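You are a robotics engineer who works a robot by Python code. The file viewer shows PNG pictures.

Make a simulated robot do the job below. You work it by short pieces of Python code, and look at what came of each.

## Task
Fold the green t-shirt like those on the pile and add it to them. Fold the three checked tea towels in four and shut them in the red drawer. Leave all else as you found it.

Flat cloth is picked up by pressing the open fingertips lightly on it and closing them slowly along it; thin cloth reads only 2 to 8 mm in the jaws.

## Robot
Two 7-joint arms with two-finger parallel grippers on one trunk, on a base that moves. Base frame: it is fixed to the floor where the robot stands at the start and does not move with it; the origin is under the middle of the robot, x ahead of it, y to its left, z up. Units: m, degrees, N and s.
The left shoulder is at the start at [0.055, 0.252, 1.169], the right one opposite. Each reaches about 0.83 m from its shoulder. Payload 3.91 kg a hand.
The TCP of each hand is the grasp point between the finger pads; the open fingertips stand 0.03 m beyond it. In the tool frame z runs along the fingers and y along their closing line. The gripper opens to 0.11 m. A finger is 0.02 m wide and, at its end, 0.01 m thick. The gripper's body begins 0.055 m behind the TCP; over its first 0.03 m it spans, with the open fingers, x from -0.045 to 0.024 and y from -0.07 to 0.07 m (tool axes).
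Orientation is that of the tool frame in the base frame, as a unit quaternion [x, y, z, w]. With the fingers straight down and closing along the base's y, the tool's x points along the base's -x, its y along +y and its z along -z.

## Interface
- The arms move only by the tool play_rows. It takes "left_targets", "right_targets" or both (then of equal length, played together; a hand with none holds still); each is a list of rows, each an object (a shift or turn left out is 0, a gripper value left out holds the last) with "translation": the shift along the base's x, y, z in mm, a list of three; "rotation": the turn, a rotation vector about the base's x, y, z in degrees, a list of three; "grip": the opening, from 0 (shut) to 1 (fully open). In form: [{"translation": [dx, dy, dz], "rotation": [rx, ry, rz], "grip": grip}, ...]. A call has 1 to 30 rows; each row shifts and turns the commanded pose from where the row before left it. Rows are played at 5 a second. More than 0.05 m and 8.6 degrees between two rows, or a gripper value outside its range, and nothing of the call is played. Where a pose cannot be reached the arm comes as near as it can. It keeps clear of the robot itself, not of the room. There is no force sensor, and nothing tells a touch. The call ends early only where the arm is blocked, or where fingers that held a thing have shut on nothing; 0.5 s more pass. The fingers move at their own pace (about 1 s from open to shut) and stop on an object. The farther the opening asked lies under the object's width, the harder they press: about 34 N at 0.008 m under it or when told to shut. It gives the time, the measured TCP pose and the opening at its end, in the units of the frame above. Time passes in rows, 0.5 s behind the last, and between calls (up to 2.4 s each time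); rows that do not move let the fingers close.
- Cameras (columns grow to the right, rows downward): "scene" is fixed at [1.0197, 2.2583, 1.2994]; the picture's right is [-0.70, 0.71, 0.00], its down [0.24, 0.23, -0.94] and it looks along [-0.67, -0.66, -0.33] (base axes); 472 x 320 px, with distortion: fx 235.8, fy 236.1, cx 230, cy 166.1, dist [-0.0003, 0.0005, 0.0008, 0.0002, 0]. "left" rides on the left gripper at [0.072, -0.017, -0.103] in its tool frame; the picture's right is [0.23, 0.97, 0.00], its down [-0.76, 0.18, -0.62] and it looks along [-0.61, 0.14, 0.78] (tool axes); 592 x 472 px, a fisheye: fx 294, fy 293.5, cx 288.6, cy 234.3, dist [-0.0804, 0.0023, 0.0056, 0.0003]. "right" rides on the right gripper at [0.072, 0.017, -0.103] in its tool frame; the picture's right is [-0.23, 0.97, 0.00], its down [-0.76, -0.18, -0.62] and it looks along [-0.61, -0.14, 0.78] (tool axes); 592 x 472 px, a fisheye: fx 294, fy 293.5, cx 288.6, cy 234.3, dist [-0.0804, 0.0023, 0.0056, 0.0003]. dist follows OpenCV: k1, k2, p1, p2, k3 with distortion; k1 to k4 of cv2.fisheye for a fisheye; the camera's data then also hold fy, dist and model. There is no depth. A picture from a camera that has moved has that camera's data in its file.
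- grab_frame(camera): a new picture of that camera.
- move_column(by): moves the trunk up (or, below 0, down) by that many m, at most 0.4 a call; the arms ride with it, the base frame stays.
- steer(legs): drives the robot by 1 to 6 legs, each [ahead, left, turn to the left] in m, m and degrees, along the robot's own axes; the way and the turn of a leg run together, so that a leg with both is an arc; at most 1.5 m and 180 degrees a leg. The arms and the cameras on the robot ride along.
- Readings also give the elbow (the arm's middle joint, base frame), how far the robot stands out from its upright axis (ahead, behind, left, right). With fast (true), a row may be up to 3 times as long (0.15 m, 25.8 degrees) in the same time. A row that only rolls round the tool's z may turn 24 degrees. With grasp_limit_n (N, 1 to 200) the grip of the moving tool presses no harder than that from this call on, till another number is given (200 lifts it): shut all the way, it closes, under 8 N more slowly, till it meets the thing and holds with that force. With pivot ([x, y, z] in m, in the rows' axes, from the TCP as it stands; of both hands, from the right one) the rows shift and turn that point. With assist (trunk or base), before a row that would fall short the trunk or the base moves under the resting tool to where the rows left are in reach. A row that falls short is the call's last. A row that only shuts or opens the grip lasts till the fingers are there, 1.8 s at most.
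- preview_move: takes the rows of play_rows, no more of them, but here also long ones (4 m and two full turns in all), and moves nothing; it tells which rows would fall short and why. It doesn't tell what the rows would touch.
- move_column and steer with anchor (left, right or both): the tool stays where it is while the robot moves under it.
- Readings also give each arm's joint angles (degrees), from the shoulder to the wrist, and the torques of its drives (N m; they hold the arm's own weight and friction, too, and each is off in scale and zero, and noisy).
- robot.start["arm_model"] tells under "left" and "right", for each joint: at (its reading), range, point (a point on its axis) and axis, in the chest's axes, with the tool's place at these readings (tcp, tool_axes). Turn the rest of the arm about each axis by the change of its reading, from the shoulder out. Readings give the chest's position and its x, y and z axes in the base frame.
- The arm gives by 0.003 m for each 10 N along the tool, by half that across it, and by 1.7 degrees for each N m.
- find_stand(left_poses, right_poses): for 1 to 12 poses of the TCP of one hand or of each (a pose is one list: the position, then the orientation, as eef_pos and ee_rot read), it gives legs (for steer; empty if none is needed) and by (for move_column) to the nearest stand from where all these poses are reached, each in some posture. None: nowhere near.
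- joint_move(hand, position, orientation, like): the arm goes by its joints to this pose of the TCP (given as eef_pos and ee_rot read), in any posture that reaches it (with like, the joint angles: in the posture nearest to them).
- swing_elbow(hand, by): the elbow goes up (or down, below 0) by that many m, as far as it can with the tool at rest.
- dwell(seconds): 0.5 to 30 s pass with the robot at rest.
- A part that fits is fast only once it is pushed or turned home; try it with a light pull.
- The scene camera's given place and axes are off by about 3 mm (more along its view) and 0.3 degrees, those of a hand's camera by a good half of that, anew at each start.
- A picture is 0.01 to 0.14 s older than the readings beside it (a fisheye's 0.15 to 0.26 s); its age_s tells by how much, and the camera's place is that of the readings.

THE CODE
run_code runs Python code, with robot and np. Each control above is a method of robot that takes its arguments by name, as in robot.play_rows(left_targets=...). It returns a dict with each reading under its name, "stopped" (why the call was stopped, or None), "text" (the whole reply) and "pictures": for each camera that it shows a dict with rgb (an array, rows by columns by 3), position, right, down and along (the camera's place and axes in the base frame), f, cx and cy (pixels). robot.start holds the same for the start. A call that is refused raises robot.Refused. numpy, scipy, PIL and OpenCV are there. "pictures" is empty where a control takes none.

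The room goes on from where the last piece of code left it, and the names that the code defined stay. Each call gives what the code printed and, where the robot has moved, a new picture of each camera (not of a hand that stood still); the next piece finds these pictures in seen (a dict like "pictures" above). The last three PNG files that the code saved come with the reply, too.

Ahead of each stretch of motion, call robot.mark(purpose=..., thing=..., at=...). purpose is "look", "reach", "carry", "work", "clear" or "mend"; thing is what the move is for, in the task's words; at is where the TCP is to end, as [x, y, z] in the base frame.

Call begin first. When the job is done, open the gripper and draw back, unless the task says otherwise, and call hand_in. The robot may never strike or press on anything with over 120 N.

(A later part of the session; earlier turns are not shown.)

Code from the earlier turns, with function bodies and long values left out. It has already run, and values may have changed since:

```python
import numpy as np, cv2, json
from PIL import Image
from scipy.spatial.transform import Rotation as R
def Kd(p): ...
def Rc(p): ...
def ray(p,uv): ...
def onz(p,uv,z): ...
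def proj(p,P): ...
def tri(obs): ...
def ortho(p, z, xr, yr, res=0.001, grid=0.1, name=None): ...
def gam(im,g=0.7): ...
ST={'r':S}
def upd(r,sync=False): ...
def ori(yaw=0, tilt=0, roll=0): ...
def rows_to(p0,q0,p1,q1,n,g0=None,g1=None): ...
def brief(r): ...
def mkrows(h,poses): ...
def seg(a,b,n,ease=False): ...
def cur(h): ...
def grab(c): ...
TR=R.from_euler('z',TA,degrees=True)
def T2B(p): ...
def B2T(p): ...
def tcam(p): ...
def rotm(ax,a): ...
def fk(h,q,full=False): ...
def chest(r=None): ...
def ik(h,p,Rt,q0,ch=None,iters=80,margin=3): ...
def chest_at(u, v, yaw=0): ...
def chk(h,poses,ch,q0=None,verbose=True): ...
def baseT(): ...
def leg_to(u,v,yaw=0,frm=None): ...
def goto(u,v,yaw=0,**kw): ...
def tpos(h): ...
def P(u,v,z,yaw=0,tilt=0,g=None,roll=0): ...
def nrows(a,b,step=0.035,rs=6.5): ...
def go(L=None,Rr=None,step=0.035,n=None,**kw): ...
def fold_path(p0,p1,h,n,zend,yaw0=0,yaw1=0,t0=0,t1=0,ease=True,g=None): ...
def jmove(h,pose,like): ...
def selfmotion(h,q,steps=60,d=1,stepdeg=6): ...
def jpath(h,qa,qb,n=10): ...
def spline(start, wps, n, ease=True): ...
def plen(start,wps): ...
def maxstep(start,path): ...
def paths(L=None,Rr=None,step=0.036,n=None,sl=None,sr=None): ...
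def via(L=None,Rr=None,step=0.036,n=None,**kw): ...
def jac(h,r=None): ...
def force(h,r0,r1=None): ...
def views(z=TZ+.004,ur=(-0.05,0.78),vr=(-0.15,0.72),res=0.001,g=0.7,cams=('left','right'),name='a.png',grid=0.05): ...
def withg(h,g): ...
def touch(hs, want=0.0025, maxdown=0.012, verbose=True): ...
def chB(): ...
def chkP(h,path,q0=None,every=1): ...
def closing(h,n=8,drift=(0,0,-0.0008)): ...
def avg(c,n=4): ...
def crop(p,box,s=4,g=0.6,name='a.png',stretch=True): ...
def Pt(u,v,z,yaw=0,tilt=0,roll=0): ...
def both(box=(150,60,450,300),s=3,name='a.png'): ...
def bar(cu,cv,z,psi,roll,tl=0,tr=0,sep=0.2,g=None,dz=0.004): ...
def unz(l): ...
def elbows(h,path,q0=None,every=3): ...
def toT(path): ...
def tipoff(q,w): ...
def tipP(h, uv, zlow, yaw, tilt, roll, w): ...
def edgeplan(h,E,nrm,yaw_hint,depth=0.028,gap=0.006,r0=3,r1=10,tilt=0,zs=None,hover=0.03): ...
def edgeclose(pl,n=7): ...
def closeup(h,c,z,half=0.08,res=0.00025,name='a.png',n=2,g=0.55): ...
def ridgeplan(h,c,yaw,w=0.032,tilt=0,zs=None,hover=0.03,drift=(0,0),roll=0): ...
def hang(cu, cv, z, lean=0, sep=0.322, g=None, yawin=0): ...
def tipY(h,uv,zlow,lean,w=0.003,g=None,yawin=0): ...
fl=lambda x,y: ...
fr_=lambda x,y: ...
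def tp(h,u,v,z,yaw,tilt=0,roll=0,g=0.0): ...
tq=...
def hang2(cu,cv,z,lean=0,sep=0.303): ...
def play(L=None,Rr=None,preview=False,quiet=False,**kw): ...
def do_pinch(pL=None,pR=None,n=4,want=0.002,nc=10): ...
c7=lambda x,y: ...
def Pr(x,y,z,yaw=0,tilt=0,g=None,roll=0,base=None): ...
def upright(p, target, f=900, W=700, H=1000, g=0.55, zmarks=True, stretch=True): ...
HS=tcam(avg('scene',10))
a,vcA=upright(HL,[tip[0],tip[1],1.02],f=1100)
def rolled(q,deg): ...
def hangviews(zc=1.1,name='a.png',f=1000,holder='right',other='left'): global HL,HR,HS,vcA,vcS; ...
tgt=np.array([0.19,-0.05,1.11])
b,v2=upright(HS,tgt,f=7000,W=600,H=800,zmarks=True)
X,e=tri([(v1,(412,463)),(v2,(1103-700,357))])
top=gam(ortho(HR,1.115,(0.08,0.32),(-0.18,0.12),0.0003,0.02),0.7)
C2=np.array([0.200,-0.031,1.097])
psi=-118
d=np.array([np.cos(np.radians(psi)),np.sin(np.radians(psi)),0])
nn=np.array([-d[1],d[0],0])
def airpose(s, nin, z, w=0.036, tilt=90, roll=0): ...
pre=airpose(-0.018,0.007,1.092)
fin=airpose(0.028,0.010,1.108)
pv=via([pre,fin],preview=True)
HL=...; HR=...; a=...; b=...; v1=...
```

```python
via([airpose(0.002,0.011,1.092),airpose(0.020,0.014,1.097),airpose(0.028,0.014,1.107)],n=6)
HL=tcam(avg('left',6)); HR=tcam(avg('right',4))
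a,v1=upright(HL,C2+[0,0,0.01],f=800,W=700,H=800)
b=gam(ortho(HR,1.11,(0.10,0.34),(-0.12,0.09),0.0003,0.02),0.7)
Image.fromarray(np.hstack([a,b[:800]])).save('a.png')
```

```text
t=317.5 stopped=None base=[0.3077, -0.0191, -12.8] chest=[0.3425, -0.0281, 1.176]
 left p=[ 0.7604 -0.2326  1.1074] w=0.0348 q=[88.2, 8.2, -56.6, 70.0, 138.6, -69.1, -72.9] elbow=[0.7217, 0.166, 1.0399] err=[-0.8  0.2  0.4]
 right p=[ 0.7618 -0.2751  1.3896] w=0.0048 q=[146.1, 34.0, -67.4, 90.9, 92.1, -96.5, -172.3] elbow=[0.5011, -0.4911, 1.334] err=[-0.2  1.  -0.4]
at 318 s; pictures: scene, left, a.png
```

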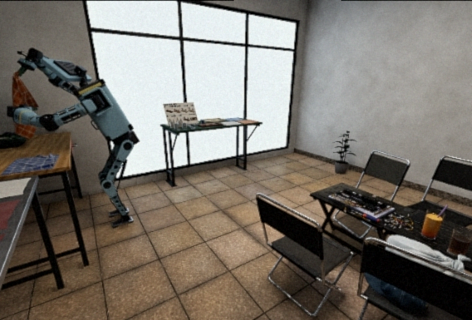

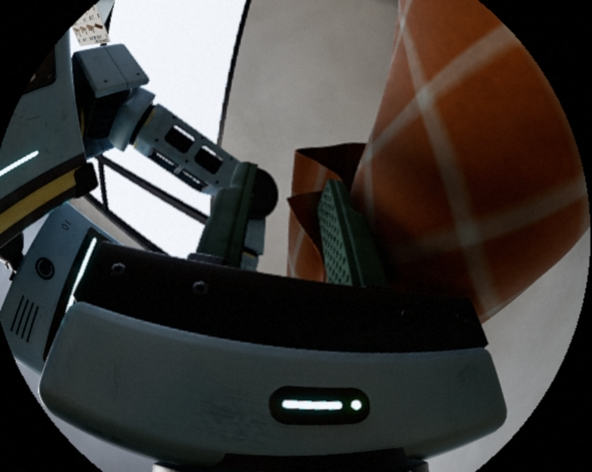

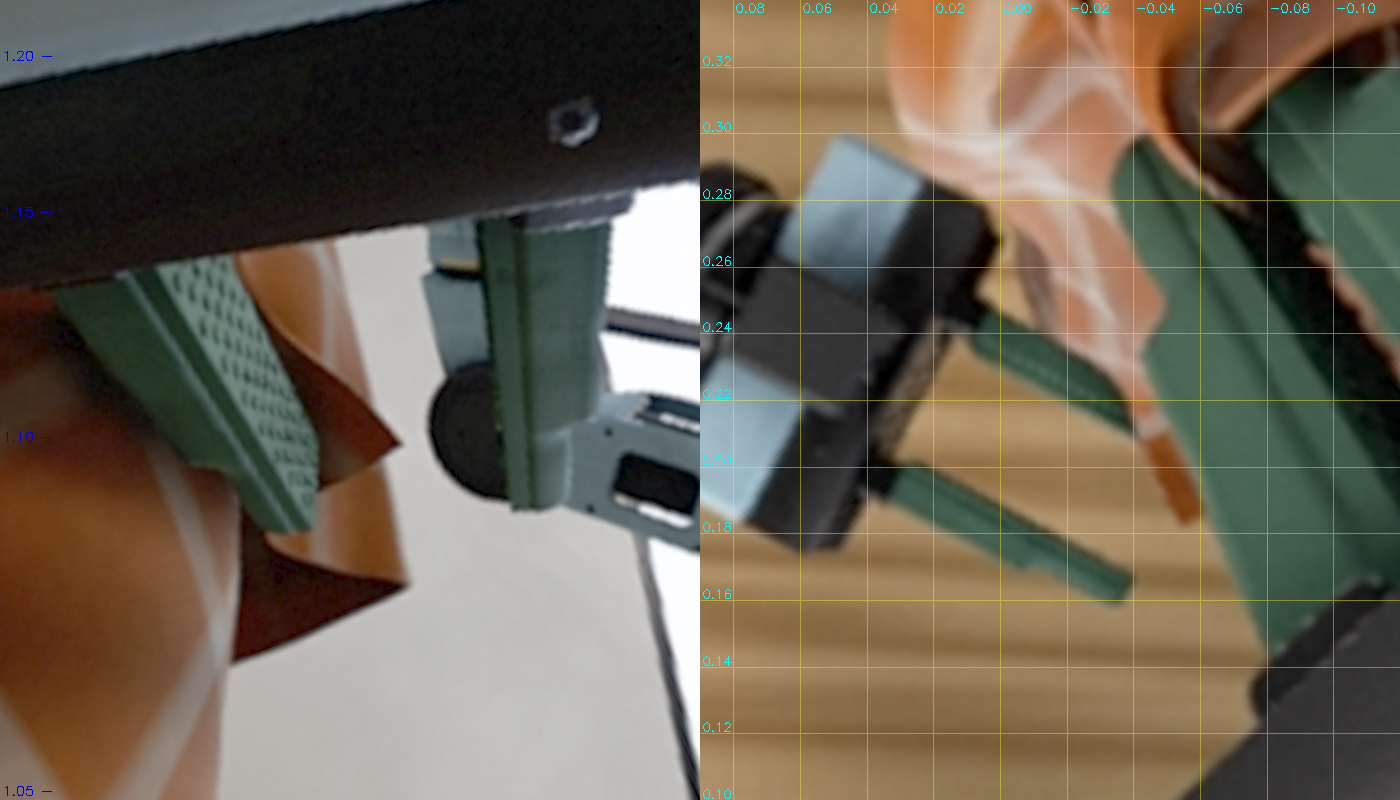

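```python
def topuv(px,py,z=1.11,ur=(0.10,0.34),vr=(-0.12,0.09),res=0.0003): return proj(HR,[ur[1]-py*res,vr[1]-px*res,z])[0]
X,e=tri([(v1,(401,443)),(HR,topuv(1184-700,526))]); print('corner',X.round(4),np.round(e,4))
sil=[(1184,526),(1165,490),(1145,445),(1128,405),(1105,375),(1075,355),(1050,325),(1040,280)]
sil=np.array(sil,float); ss=np.vstack([np.linspace(sil[i],sil[i+1],10) for i in range(len(sil)-1)])
for px in [(375,412),(350,385),(300,350),(265,310),(240,255)]:
    best=min(((tri([(v1,px),(HR,topuv(a-700,b))])) for a,b in ss),key=lambda t:sum(t[1]))
    print(px,best[0].round(4),np.round(best[1],4),'s,n',round(d@(best[0]-C2),4),round(nn@(best[0]-C2),4))
print('corner s,n',d@(X-C2),nn@(X-C2))
# finger tips
p=np.array(ST['r']['left_eef_pos']);q=R.from_quat(ST['r']['left_ee_rot'])
for y in(-0.0174,0.0174):
  for x in (-0.01,0.01):
    t=B2T(p+q.apply([x,y,0.03])); print(y,x,t.round(4),proj(v1,t).round(),proj(HR,t).round(1))
print(topuv(1130-700,580),topuv(1140-700,437))
Image.fromarray(np.hstack([crop(HL,(200,110,420,310),4,name=None),crop(HR,(160,170,270,270),8,name=None)])).save('a.png')
```

```text
corner [ 0.1825 -0.0552  1.1156] [0.0003 0.0003]
(375, 412) [ 0.1892 -0.0514  1.1193] [0. 0.] s,n 0.0231 0.0001
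(350, 385) [ 0.1954 -0.0482  1.1223] [0.0002 0.0002] s,n 0.0174 0.004
(300, 350) [ 0.2058 -0.0439  1.1253] [0.0002 0.0002] s,n 0.0086 0.0111
(265, 310) [ 0.2132 -0.0407  1.1306] [0.0003 0.0003] s,n 0.0024 0.0162
(240, 255) [ 0.2195 -0.0365  1.1389] [0.0002 0.0002] s,n -0.0043 0.0198
corner s,n 0.029640961008145946 -0.004096176105545275
-0.0174 -0.01 [ 0.1672 -0.0458  1.1173] [[493. 422.]] [[213.6 251.1]]
-0.0174 0.01 [ 0.1672 -0.0458  1.0973] [[504. 517.]] [[214.1 250.8]]
0.0174 -0.01 [ 0.198  -0.0621  1.1173] [[317. 442.]] [[236.5 239.8]]
0.0174 0.01 [ 0.198  -0.062   1.0973] [[315. 534.]] [[235.8 240. ]]
[209.3259 248.759 ] [229.2619 224.8554]
at 318 s; pictures: a.png
```

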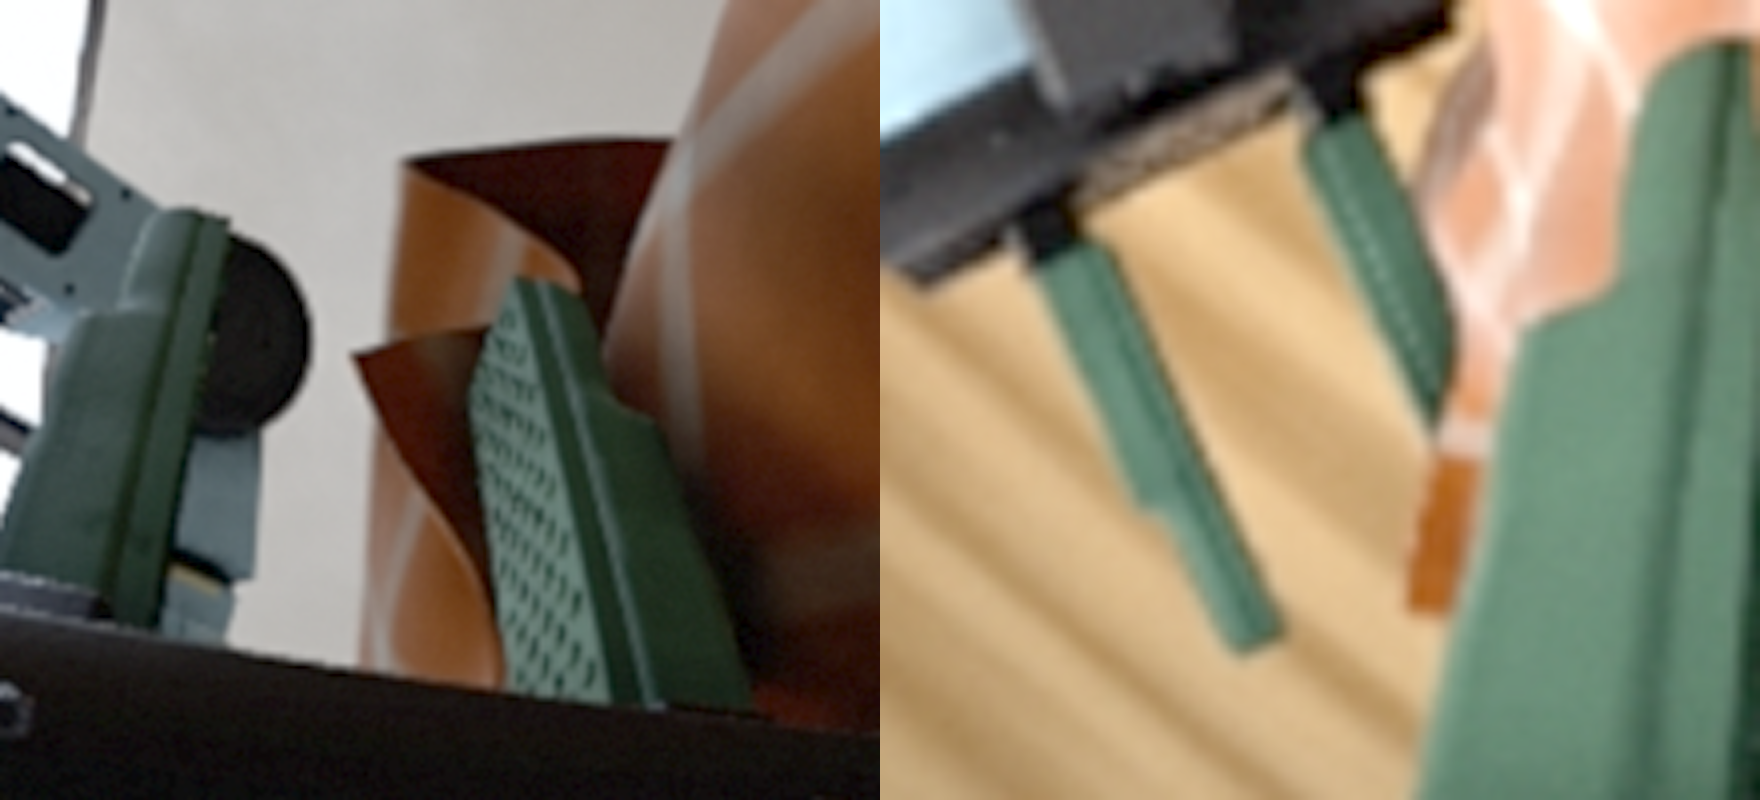

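```python
def airpose2(s,n,z,ps,roll,w=0.036,tilt=90):
    tip=C2+d*s+nn*n; tip[2]=z
    q=rolled(ori(ps,tilt),roll); c=tip-q.apply([0,w/2,0.03])
    return (T2B(c),TR*q,w/0.11)
W=[airpose2(0.027,0.014,1.097,-114,-15),airpose2(0.030,0.015,1.096,-108,-35)]
pv=via(W,preview=True); print(pv['text'][:200])
if 'every row' in pv['text']:
    via(W,n=6)
    HL=tcam(avg('left',6)); HR=tcam(avg('right',4))
    a,v1=upright(HL,C2+[0,0,0.01],f=800,W=700,H=800)
    b=gam(ortho(HR,1.11,(0.10,0.34),(-0.12,0.09),0.0003,0.02),0.7)
    Image.fromarray(np.hstack([a,b[:800]])).save('a.png')
    crop(HL,(200,110,420,310),4,name='b.png')
```

```text
PREVIEW every row is in reach
every row is in reach
t=320.3 stopped=None base=[0.3077, -0.0191, -12.8] chest=[0.3425, -0.028, 1.1758]
 left p=[ 0.757  -0.2355  1.1061] w=0.0348 q=[88.1, 14.3, -61.8, 81.3, 138.9, -52.4, -35.6] elbow=[0.7251, 0.2011, 1.0391] err=[-0.4  0.6 -0.2]
 right p=[ 0.7618 -0.275   1.3897] w=0.0048 q=[146.1, 34.0, -67.3, 90.9, 92.1, -96.5, -172.3] elbow=[0.5011, -0.4911, 1.334] err=[-0.2  1.1 -0.3]
at 321 s; pictures: scene, left, a.png, b.png
```

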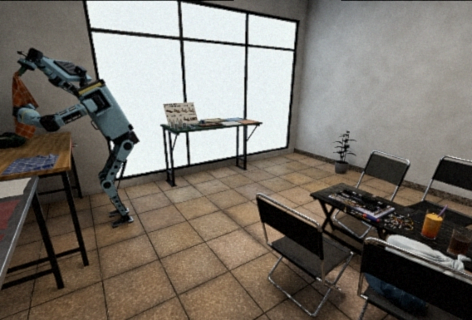

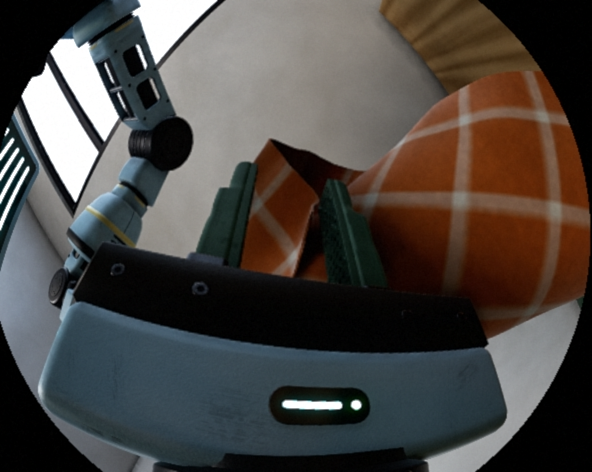

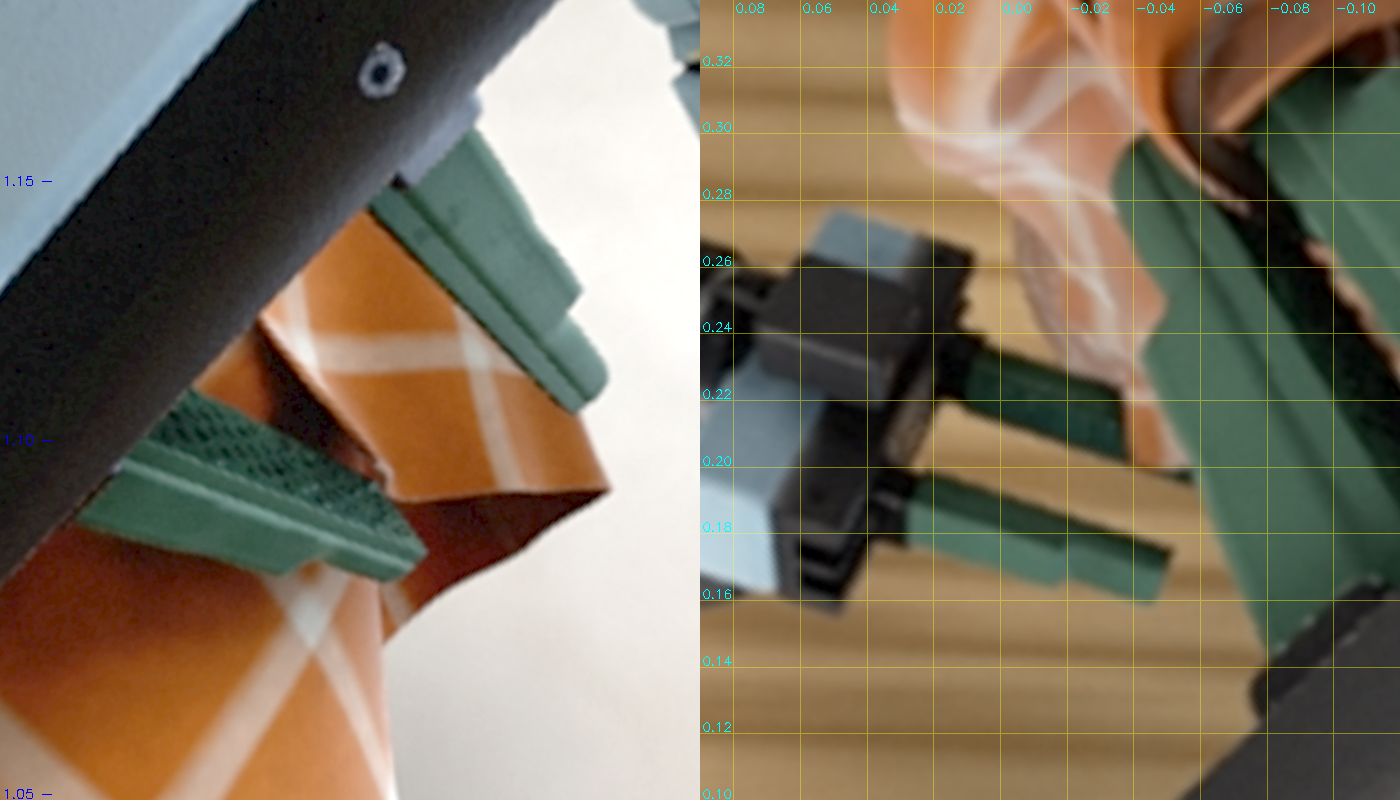

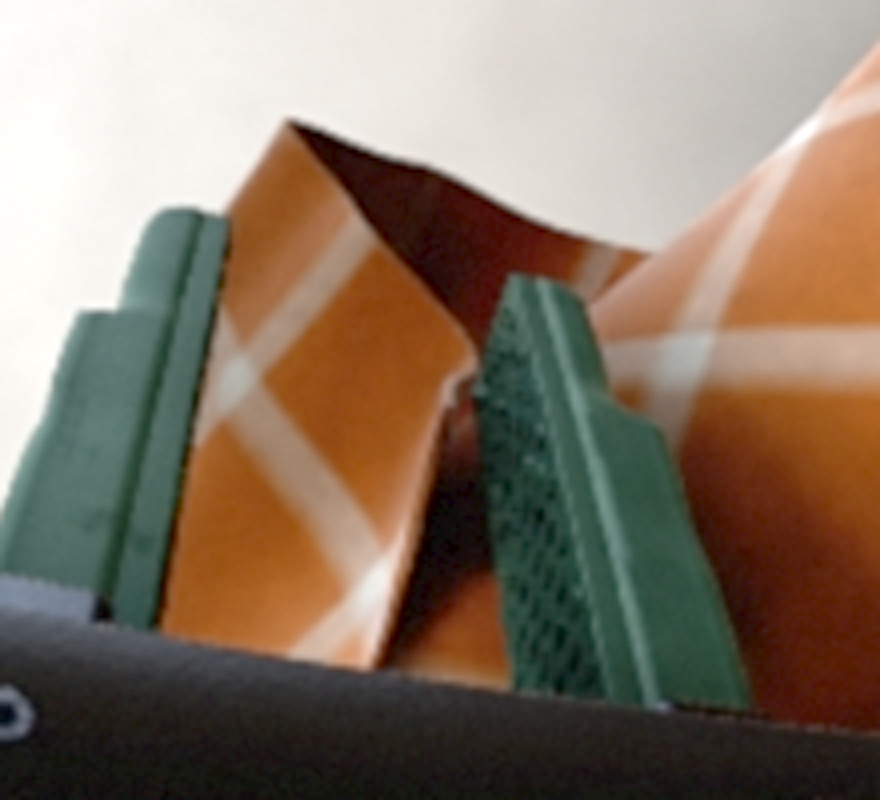

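```python
p=np.array(ST['r']['left_eef_pos']);q=R.from_quat(ST['r']['left_ee_rot'])
def intool(X): return q.inv().apply(T2B(X)-p)
# offset of right cam against left hand, from the outer finger's tip corner
t=B2T(p+q.apply([-0.01,-0.0174,0.03])); seen_=onz(HR,topuv(1172-700,549),t[2])[0]; off=t-seen_; print('off',off.round(4))
HR2=dict(HR); HR2['position']=np.array(HR['position'])+off
for px in [(468,440),(460,400),(450,385),(475,365)]:
    X,e=tri([(HL,(200+(px[0]+.5)/4-.5,110+(px[1]+.5)/4-.5)),(HR2,topuv(1125-700,467))]); print(px,X.round(4),np.round(e,4),intool(X).round(4))
X,e=tri([(HL,(200+290/4,110+120/4)),(vcA,(487,495))]); print('outer',X.round(3),e,intool(X).round(3))
im=crop(HL,(280,160,360,280),10,name=None,g=0.45)
Image.fromarray(im).save('a.png')
```

```text
off [ 0.001  -0.0053  0.    ]
(468, 440) [ 0.202  -0.0423  1.1006] [0.0008 0.0008] [-0.0019  0.0123  0.0083]
(460, 400) [ 0.2    -0.0427  1.0987] [0.0015 0.0015] [0.0007 0.0119 0.0094]
(450, 385) [ 0.1989 -0.0429  1.0986] [0.0025 0.0025] [0.0013 0.0112 0.0098]
(475, 365) [ 0.1989 -0.0428  1.0947] [0.0027 0.0027] [0.0045 0.0134 0.0098]
outer [ 0.155 -0.117  1.114] [0.0003704925691193587, 0.0003704925691193166] [-0.    -0.013  0.094]
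at 321 s; pictures: a.png
```

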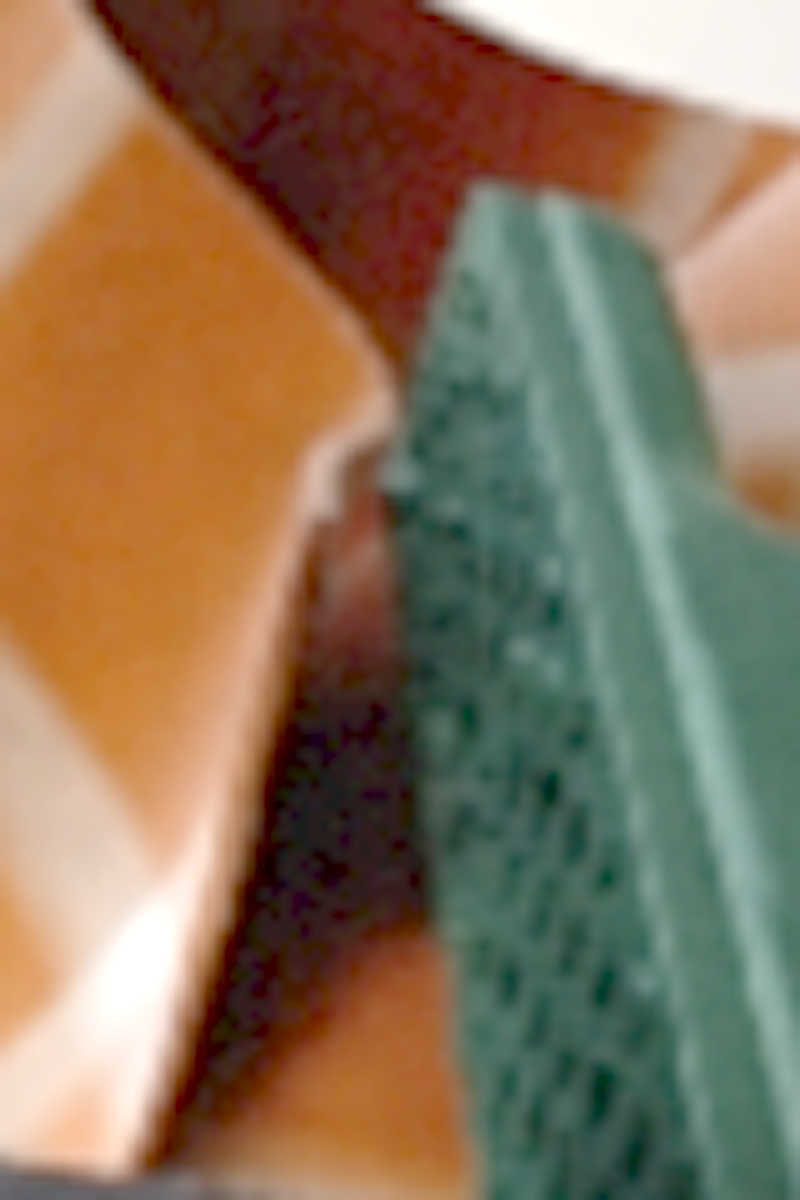

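```python
p0,q0,g0=cur('left')
def rel(x,y,z,w): return (p0+q0.apply([x,y,z]),q0,w/0.11)
L=[rel(-0.003,0.001,0.006,0.036),rel(-0.009,0.001,0.010,0.036),rel(-0.014,0.003,0.011,0.031),rel(-0.014,0.007,0.011,0.022),rel(-0.014,0.010,0.011,0.013),rel(-0.014,0.012,0.011,0.005),rel(-0.014,0.012,0.011,0.0),rel(-0.014,0.012,0.011,0.0)]
play(L)
HL=tcam(avg('left',4)); HR=tcam(avg('right',4))
b=gam(ortho(HR,1.11,(0.10,0.34),(-0.12,0.09),0.0003,0.02),0.7)
Image.fromarray(np.hstack([crop(HL,(200,110,420,310),4,name=None),b[:800]])).save('a.png')
```

```text
t=322.9 stopped=None base=[0.3077, -0.0191, -12.8] chest=[0.3426, -0.0281, 1.1758]
 left p=[ 0.767  -0.2542  1.1106] w=0.0018 q=[89.4, 10.4, -61.2, 75.3, 138.6, -54.5, -36.4] elbow=[0.7251, 0.1772, 1.0449] err=[-0.1  0.5 -0.3]
 right p=[ 0.7618 -0.2752  1.3896] w=0.0048 q=[146.1, 34.0, -67.3, 90.9, 92.1, -96.5, -172.3] elbow=[0.5011, -0.4911, 1.334] err=[-0.2  0.9 -0.4]
at 323 s; pictures: scene, left, a.png
```

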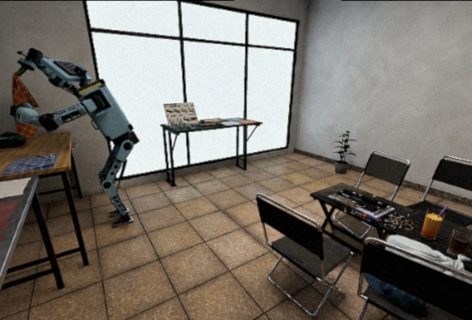

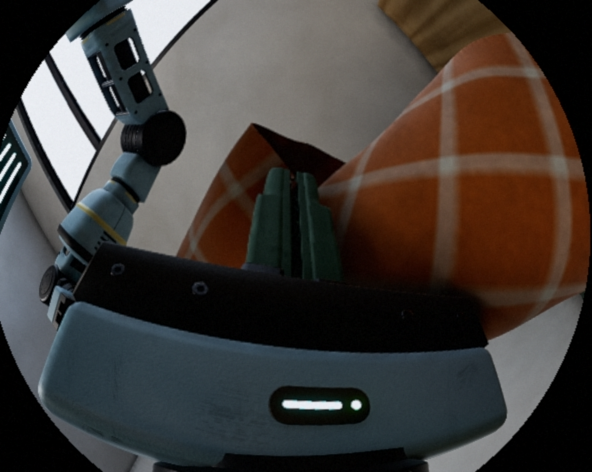

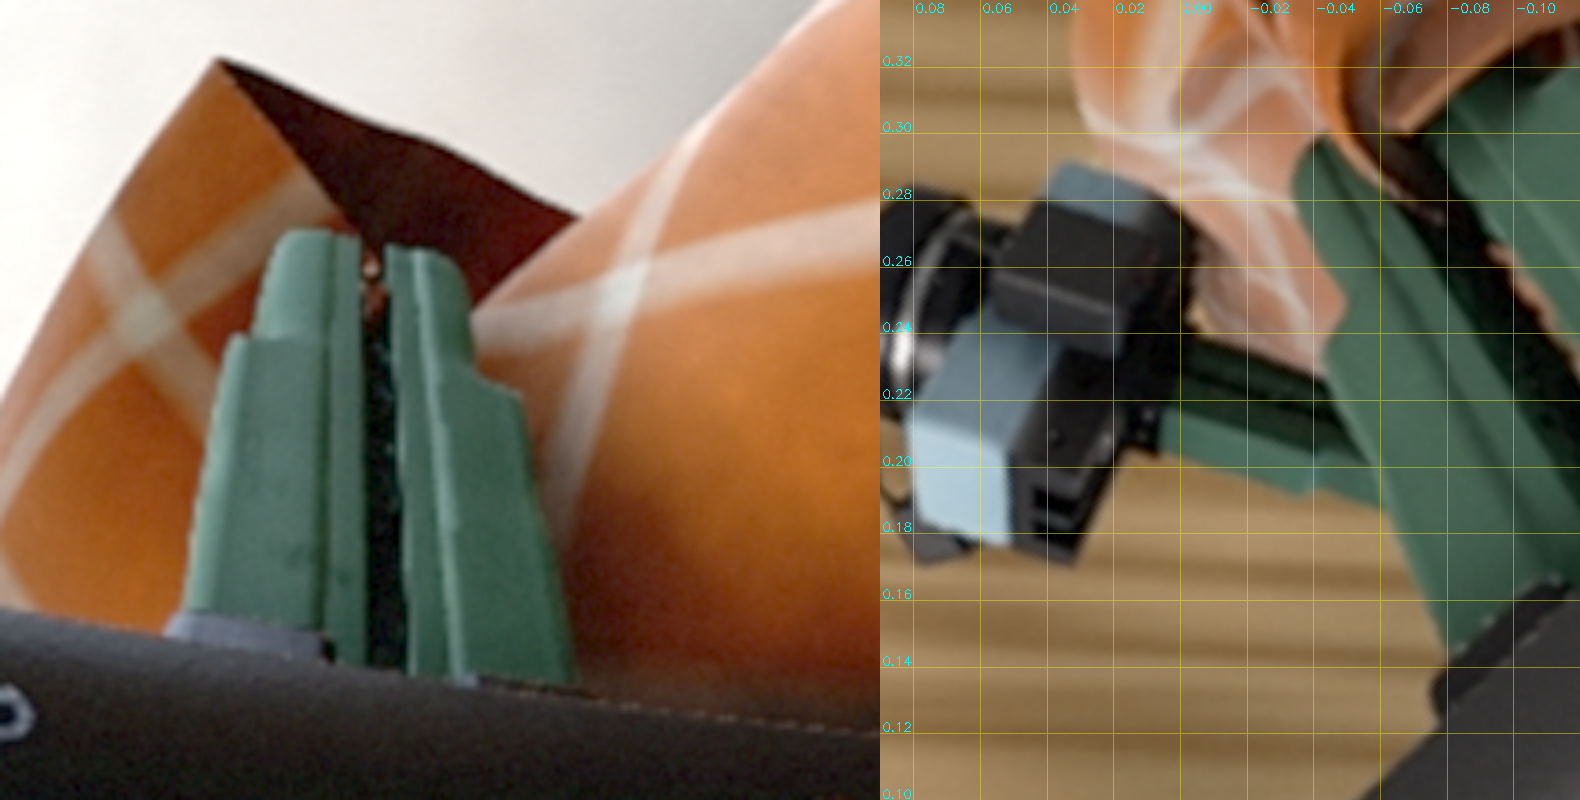

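```python
def hangO(cu,cv,z,lean=0,sep=0.25):
    # z: fingertip height
    L=tq('left',cu,cv+sep/2,z,-90,0,lean); Rr=tq('right',cu,cv-sep/2,z,180,-lean,0)
    return L,Rr
Lf,Rf=hangO(0.17,0.095,1.29,30,0.25)
L1=(T2B([0.20,0.06,1.135]),TR*rolled(ori(-100,72),-20),None)
L2=(T2B([0.175,0.185,1.235]),TR*ori(-92,30,18),None)
R1=(T2B([0.195,-0.06,1.365]),cur('right')[1],None)
a,b=paths([L1,L2,Lf],[Rf],step=0.033)
def tipof(p): return B2T(p[0]+p[1].apply([0,0,0.03]))
print(len(a),[round(float(np.linalg.norm(tipof(x)-tipof(y))),3) for x,y in zip(a,b)])
elbows('left',a);elbows('right',b)
pv=play(a,b,preview=True); print(pv['text'][:300])
def chkT(h,poses,base,q0):
    cp,cR=chest_at(*base); ch=(T2B(cp),TR.as_matrix()@cR); q=np.array(q0,float)
    for Pp in poses:
        q,e,er=ik(h,Pp[0],Pp[1],q,ch); el=B2T(ch[0]+ch[1]@fk(h,q,True)[2][3])
        print(h,B2T(Pp[0]).round(3),q.round(),'e=%.1fmm %.1fdeg'%(e*1000,er),'elbow',el.round(2))
    return q
qL=ST['r']['left_joint angles'];qR=ST['r']['right_joint angles']
for p in a: qL,_,_=ik('left',p[0],p[1],qL)
for p in b: qR,_,_=ik('right',p[0],p[1],qR)
seq=[hangO(0.10,0.10,1.29,30),hangO(0.0,0.10,1.27,25),hangO(-0.04,0.10,1.20,15),hangO(-0.04,0.10,1.12,10),hangO(0.1,0.10,1.08,10),hangO(0.30,0.10,1.05,10),hangO(0.32,0.10,0.96,10),hangO(0.2,0.10,0.92,0),hangO(0.06,0.10,0.81,0)]
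chkT('left',[s[0] for s in seq],(-0.36,0.10,0),qL);chkT('right',[s[1] for s in seq],(-0.36,0.10,0),qR)
```

```text
20 [0.255, 0.251, 0.248, 0.246, 0.244, 0.242, 0.24, 0.239, 0.237, 0.236, 0.235, 0.235, 0.235, 0.236, 0.238, 0.24, 0.242, 0.245, 0.248, 0.25]
left 1 [ 0.207 -0.031  1.113] [ 91.  14. -62.  79. 137. -54. -35.] 0.0mm elbow [0.073 0.383 1.052]
left 4 [0.203 0.034 1.127] [ 96.  26. -64.  90. 131. -54. -31.] 0.0mm elbow [0.065 0.451 1.085]
left 7 [0.194 0.093 1.151] [105.  36. -67.  99. 123. -58. -27.] 0.0mm elbow [0.05  0.503 1.138]
left 10 [0.184 0.144 1.187] [117.  41. -69. 104. 116. -68. -25.] 0.0mm elbow [0.034 0.528 1.196]
left 13 [0.176 0.182 1.23 ] [129.  42. -70. 107. 108. -79. -25.] 0.0mm elbow [0.018 0.534 1.247]
left 16 [0.167 0.206 1.274] [141.  39. -73. 106. 103. -93. -21.] 0.0mm elbow [0.008 0.518 1.301]
left 19 [0.157 0.218 1.312] [ 149.   34.  -76.  103.  100. -103.  -19.] 0.0mm elbow [-0.001  0.496  1.341]
left 20 [0.155 0.22  1.322] [ 151.   33.  -77.  102.  100. -105.  -19.] 0.3mm elbow [-0.004  0.49   1.351]
right 1 [ 0.206 -0.068  1.388] [ 144.   33.  -64.   92.   90.  -99. -171.] 1.1mm elbow [ 0.007 -0.332  1.327]
right 4 [ 0.2   -0.064  1.38 ] [ 144.   33.  -65.   93.   90. -100. -163.] 0.1mm elbow [ 0.008 -0.329  1.328]
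right 7 [ 0.191 -0.057  1.368] [ 145.   32.  -66.   95.   90. -102. -152.] 0.2mm elbow [ 0.009 -0.325  1.331]
right 10 [ 0.181 -0.05   1.355] [ 145.   31.  -67.   97.   91. -105. -139.] 0.2mm elbow [ 0.011 -0.319  1.334]
right 13 [ 0.172 -0.042  1.343] [ 145.   29.  -68.   98.   92. -107. -127.] 0.2mm elbow [ 0.014 -0.311  1.336]
right 16 [ 0.163 -0.036  1.331] [ 145.   28.  -69.   99.   93. -109. -116.] 0.1mm elbow [ 0.016 -0.304  1.338]
right 19 [ 0.157 -0.031  1.323] [ 145.   27.  -70.  100.   95. -110. -108.] 0.1mm elbow [ 0.018 -0.299  1.338]
right 20 [ 0.155 -0.03   1.321] [ 145.   27.  -70.  100.   95. -110. -106.] 0.1mm elbow [ 0.019 -0.298  1.338]
PREVIEW every row is in reach
every row is in reach
left [0.085 0.225 1.322] [ 151.   31.  -77.  102.  100. -105.  -18.] e=0.3mm 0.0deg elbow [-0.07  0.5   1.35]
left [-0.013  0.225  1.302] [ 153.   34.  -72.  115.  113. -108.   -3.] e=0.0mm 0.0deg elbow [-0.09  0.51  1.36]
left [-0.048  0.225  1.232] [ 148.   36.  -73.  126.  120. -103.    6.] e=0.1mm 0.0deg elbow [-0.07  0.52  1.34]
left [-0.045  0.225  1.152] [140.  38. -79. 133. 114. -96.   8.] e=0.3mm 0.0deg elbow [-0.05  0.53  1.3 ]
left [0.095 0.225 1.112] [130.  35. -86. 112.  98. -95. -13.] e=0.0mm 0.0deg elbow [-0.03  0.52  1.25]
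left [0.295 0.225 1.082] [124.  16. -90.  58.  90. -90. -48.] e=0.1mm 0.0deg elbow [0.02 0.41 1.22]
left [0.315 0.225 0.992] [116.  13. -92.  53.  86. -82. -50.] e=0.0mm 0.0deg elbow [0.03 0.4  1.18]
left [0.2   0.225 0.95 ] [113.  25. -93.  82.  90. -86. -33.] e=0.0mm 0.0deg elbow [0.01 0.47 1.16]
left [0.06  0.225 0.84 ] [ 103.   34. -102.  112.   75.  -77.  -10.] e=0.0mm 0.0deg elbow [-0.02  0.51  1.11]
right [ 0.085 -0.025  1.321] [ 145.   29.  -70.  101.   96. -110. -107.] e=0.2mm 0.0deg elbow [-0.05 -0.29  1.34]
right [-0.013 -0.025  1.301] [ 148.   32.  -66.  115.  111. -112.  -91.] e=0.1mm 0.0deg elbow [-0.07 -0.31  1.35]
right [-0.048 -0.025  1.232] [ 142.   34.  -67.  125.  118. -107.  -82.] e=0.1mm 0.0deg elbow [-0.06 -0.32  1.32]
right [-0.045 -0.025  1.151] [ 133.   36.  -72.  133.  112. -101.  -80.] e=0.3mm 0.0deg elbow [-0.04 -0.32  1.27]
right [ 0.095 -0.025  1.111] [ 124.   34.  -79.  111.   94. -100. -102.] e=0.0mm 0.0deg elbow [-0.02 -0.31  1.23]
right [ 0.295 -0.025  1.081] [ 121.   15.  -84.   57.   85.  -93. -138.] e=0.1mm 0.0deg elbow [ 0.02 -0.21  1.21]
right [ 0.315 -0.025  0.991] [ 113.   12.  -86.   52.   81.  -85. -141.] e=0.0mm 0.0deg elbow [ 0.03 -0.2   1.17]
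right [ 0.2   -0.025  0.95 ] [ 108.   25.  -87.   82.   85.  -90. -123.] e=0.0mm 0.0deg elbow [ 0.01 -0.27  1.14]
right [ 0.06  -0.025  0.84 ] [  97.   34.  -95.  111.   72.  -82. -101.] e=0.0mm 0.0deg elbow [-0.03 -0.32  1.08]
at 324 s; pictures: scene
```

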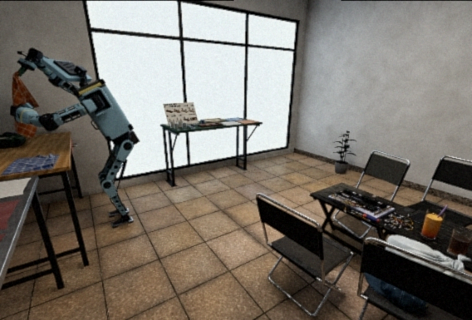

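```python
robot.mark(purpose='work',thing='orange tea towel',at=[float(x) for x in Lf[0]])
play(a,b)
HL=tcam(avg('left',3)); HR=tcam(avg('right',3)); HS=tcam(avg('scene',8))
s_,_=upright(HS,[0.17,0.1,1.08],f=3000,W=450,H=800)
Image.fromarray(np.hstack([cv2.resize(np.vstack([gam(HL['rgb'],.7),gam(HR['rgb'],.7)]),None,fx=800/944,fy=800/944),s_])).save('a.png')
```

```text
t=328.6 stopped=None base=[0.3078, -0.0191, -12.8] chest=[0.3426, -0.028, 1.1761]
 left p=[0.7729 0.0183 1.3221] w=0.0018 q=[151.0, 33.3, -77.5, 102.3, 99.7, -105.1, -18.6] elbow=[0.6761, 0.3159, 1.3522] err=[-0.9  0.4  0.4]
 right p=[ 0.7194 -0.2247  1.3209] w=0.0048 q=[150.0, 27.8, -76.6, 99.6, 98.7, -105.3, -106.1] elbow=[0.5121, -0.4591, 1.3569] err=[ 0.2  1.4 -0.1]
at 329 s; pictures: scene, right, left, a.png
```

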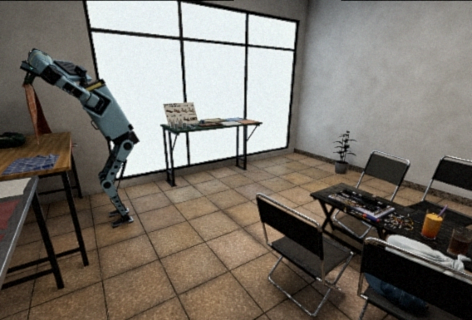

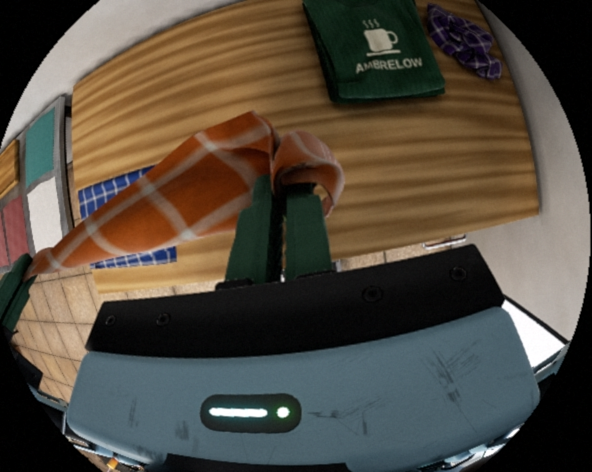

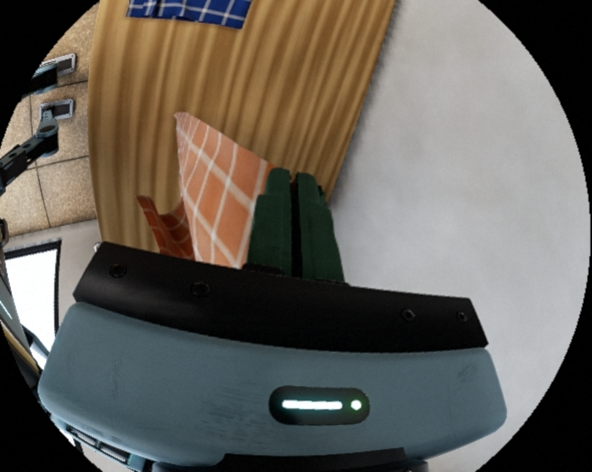

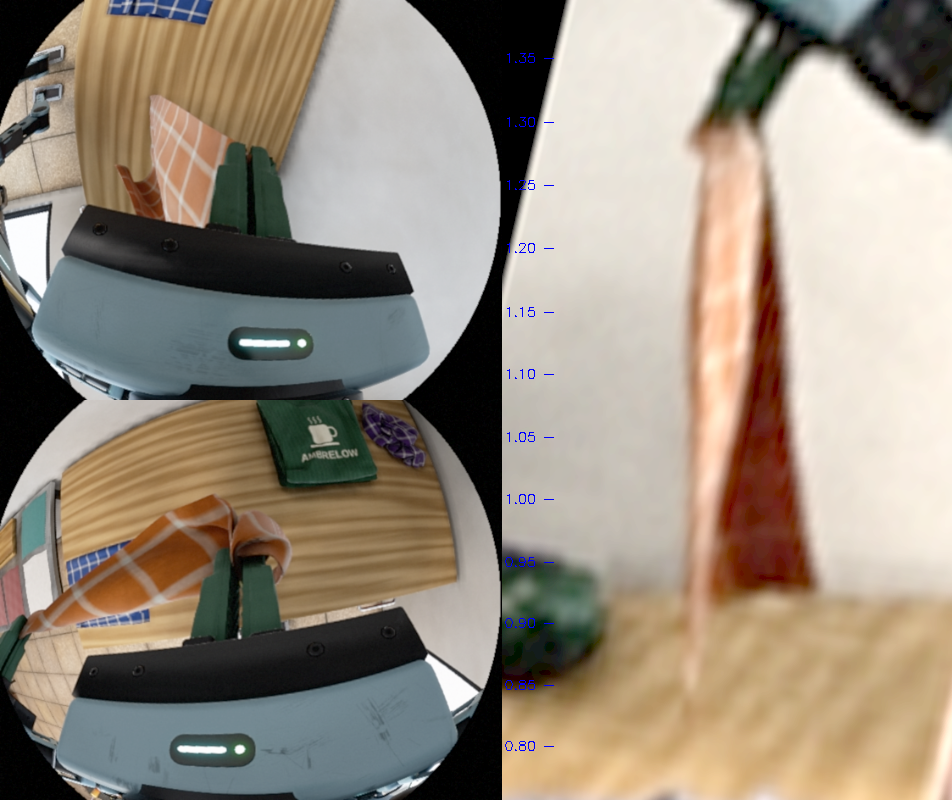

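```python
crop(HR,(0,90,370,340),3.6,name='a.png',g=0.55)
crop(HL,(110,90,360,290),4.5,name='b.png',g=0.6)
for px,pz in [((176,113),(690,712)),((140,196),(818,588))]:
    s_,vS=upright(HS,[0.17,0.1,1.08],f=3000,W=450,H=800)
    X,e=tri([(HL,px),(vS,(pz[0]-502,pz[1]))]);print(X.round(3),np.round(e,4))
```

```text
[0.198 0.119 0.832] [0.0006 0.0006]
[ 0.112 -0.021  0.911] [0.005 0.005]
at 329 s; pictures: a.png, b.png
```

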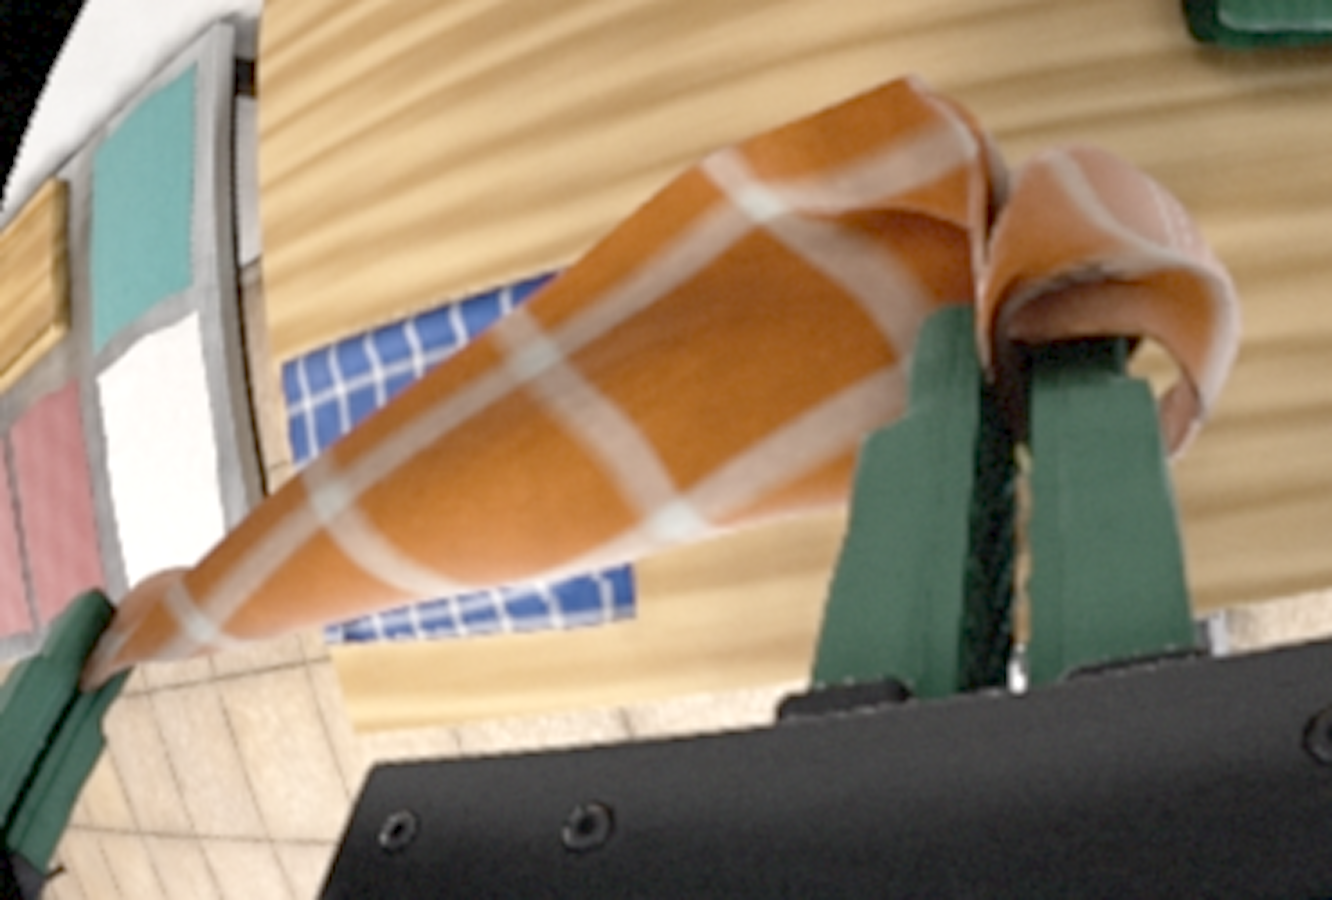

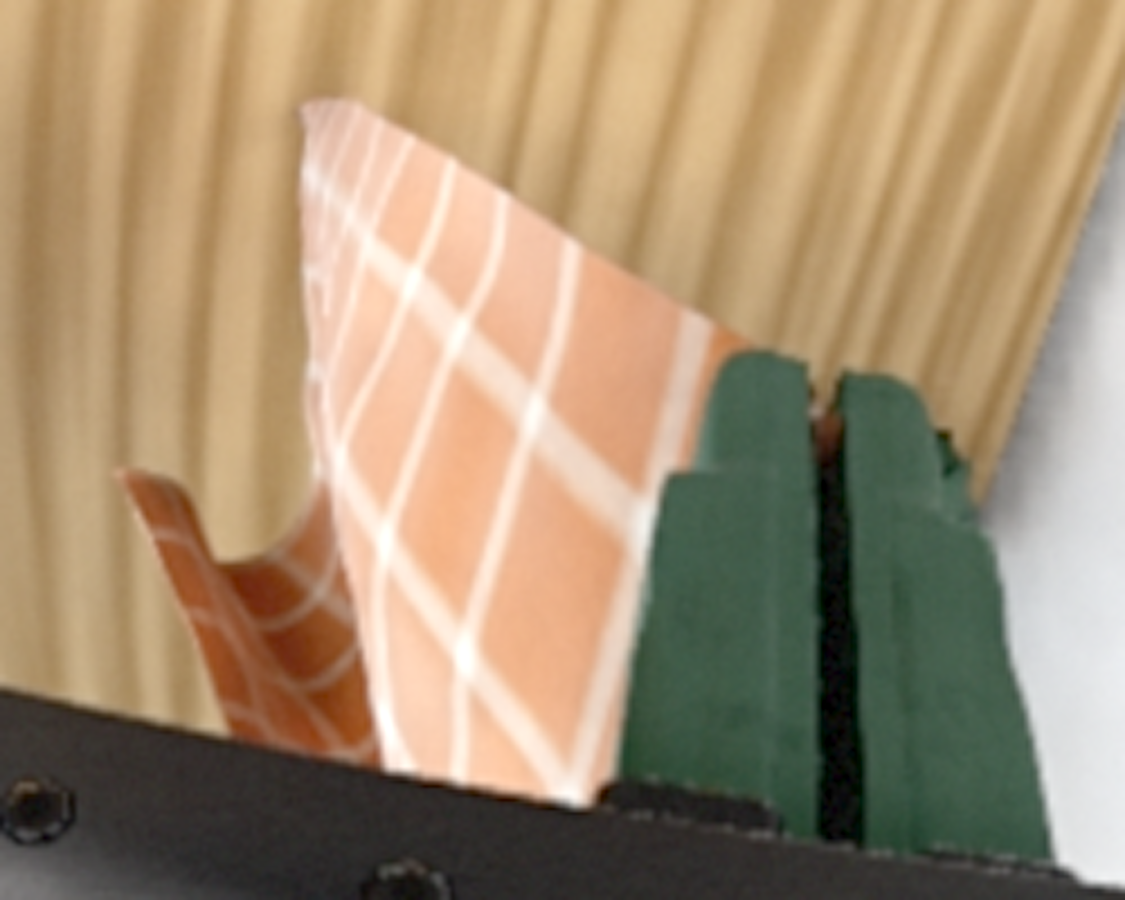

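```python
pL=np.array(ST['r']['left_eef_pos']);qLr=R.from_quat(ST['r']['left_ee_rot'])
A=B2T(pL+qLr.apply([0.01,0,0.03])); Bc=np.array([0.198,0.119,0.832]); print(A)
def on_line(p,px,A,B):
    dd=ray(p,px)[0];o=np.array(p['position']);e=(B-A)/np.linalg.norm(B-A)
    t=np.linalg.lstsq(np.c_[dd,-e],A-o,rcond=None)[0]; return t[1],np.linalg.norm(o+dd*t[0]-A-e*t[1])
for px in [(700,320),(572,240),(505,195),(452,160),(412,135),(382,118),(355,103)]:
    print(px,np.round(on_line(HL,(110+px[0]/4.5,90+px[1]/4.5),A,Bc),4))
for px in [(200,630),(330,500),(540,352),(760,210),(960,140),(680,525),(910,78),(700,162),(450,592)]:
    uv=(px[0]/3.6,90+px[1]/3.6); print(px,[onz(HR,uv,z)[0].round(3) for z in(1.30,1.285,1.27)])
HL8=tcam(avg('left',8))
crop(HL8,(125,100,265,270),7,name='a.png',g=1.0)
HS8=tcam(avg('scene',16)); s_,vS=upright(HS8,[0.17,0.1,1.08],f=4500,W=500,H=1100,g=0.8); Image.fromarray(s_).save('b.png')
```

```text
[0.1691 0.2303 1.2962]
(700, 320) [0.0298 0.0034]
(572, 240) [0.0842 0.0017]
(505, 195) [0.1289 0.0004]
(452, 160) [0.1782 0.0028]
(412, 135) [0.2281 0.0049]
(382, 118) [0.2758 0.0066]
(355, 103) [0.3305 0.0085]
(200, 630) [array([0.158, 0.177, 1.3  ]), array([0.157, 0.199, 1.285]), array([0.156, 0.222, 1.27 ])]
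(330, 500) [array([0.176, 0.111, 1.3  ]), array([0.177, 0.127, 1.285]), array([0.178, 0.143, 1.27 ])]
(540, 352) [array([0.189, 0.051, 1.3  ]), array([0.191, 0.06 , 1.285]), array([0.194, 0.07 , 1.27 ])]
(760, 210) [array([0.2  , 0.007, 1.3  ]), array([0.203, 0.012, 1.285]), array([0.207, 0.018, 1.27 ])]
(960, 140) [array([ 0.202, -0.025,  1.3  ]), array([ 0.205, -0.022,  1.285]), array([ 0.209, -0.02 ,  1.27 ])]
(680, 525) [array([0.156, 0.031, 1.3  ]), array([0.155, 0.039, 1.285]), array([0.154, 0.047, 1.27 ])]
(910, 78) [array([ 0.213, -0.019,  1.3  ]), array([ 0.218, -0.017,  1.285]), array([ 0.223, -0.014,  1.27 ])]
(700, 162) [array([0.21 , 0.015, 1.3  ]), array([0.215, 0.022, 1.285]), array([0.219, 0.028, 1.27 ])]
(450, 592) [array([0.153, 0.083, 1.3  ]), array([0.152, 0.096, 1.285]), array([0.151, 0.109, 1.27 ])]
at 329 s; pictures: a.png, b.png
```

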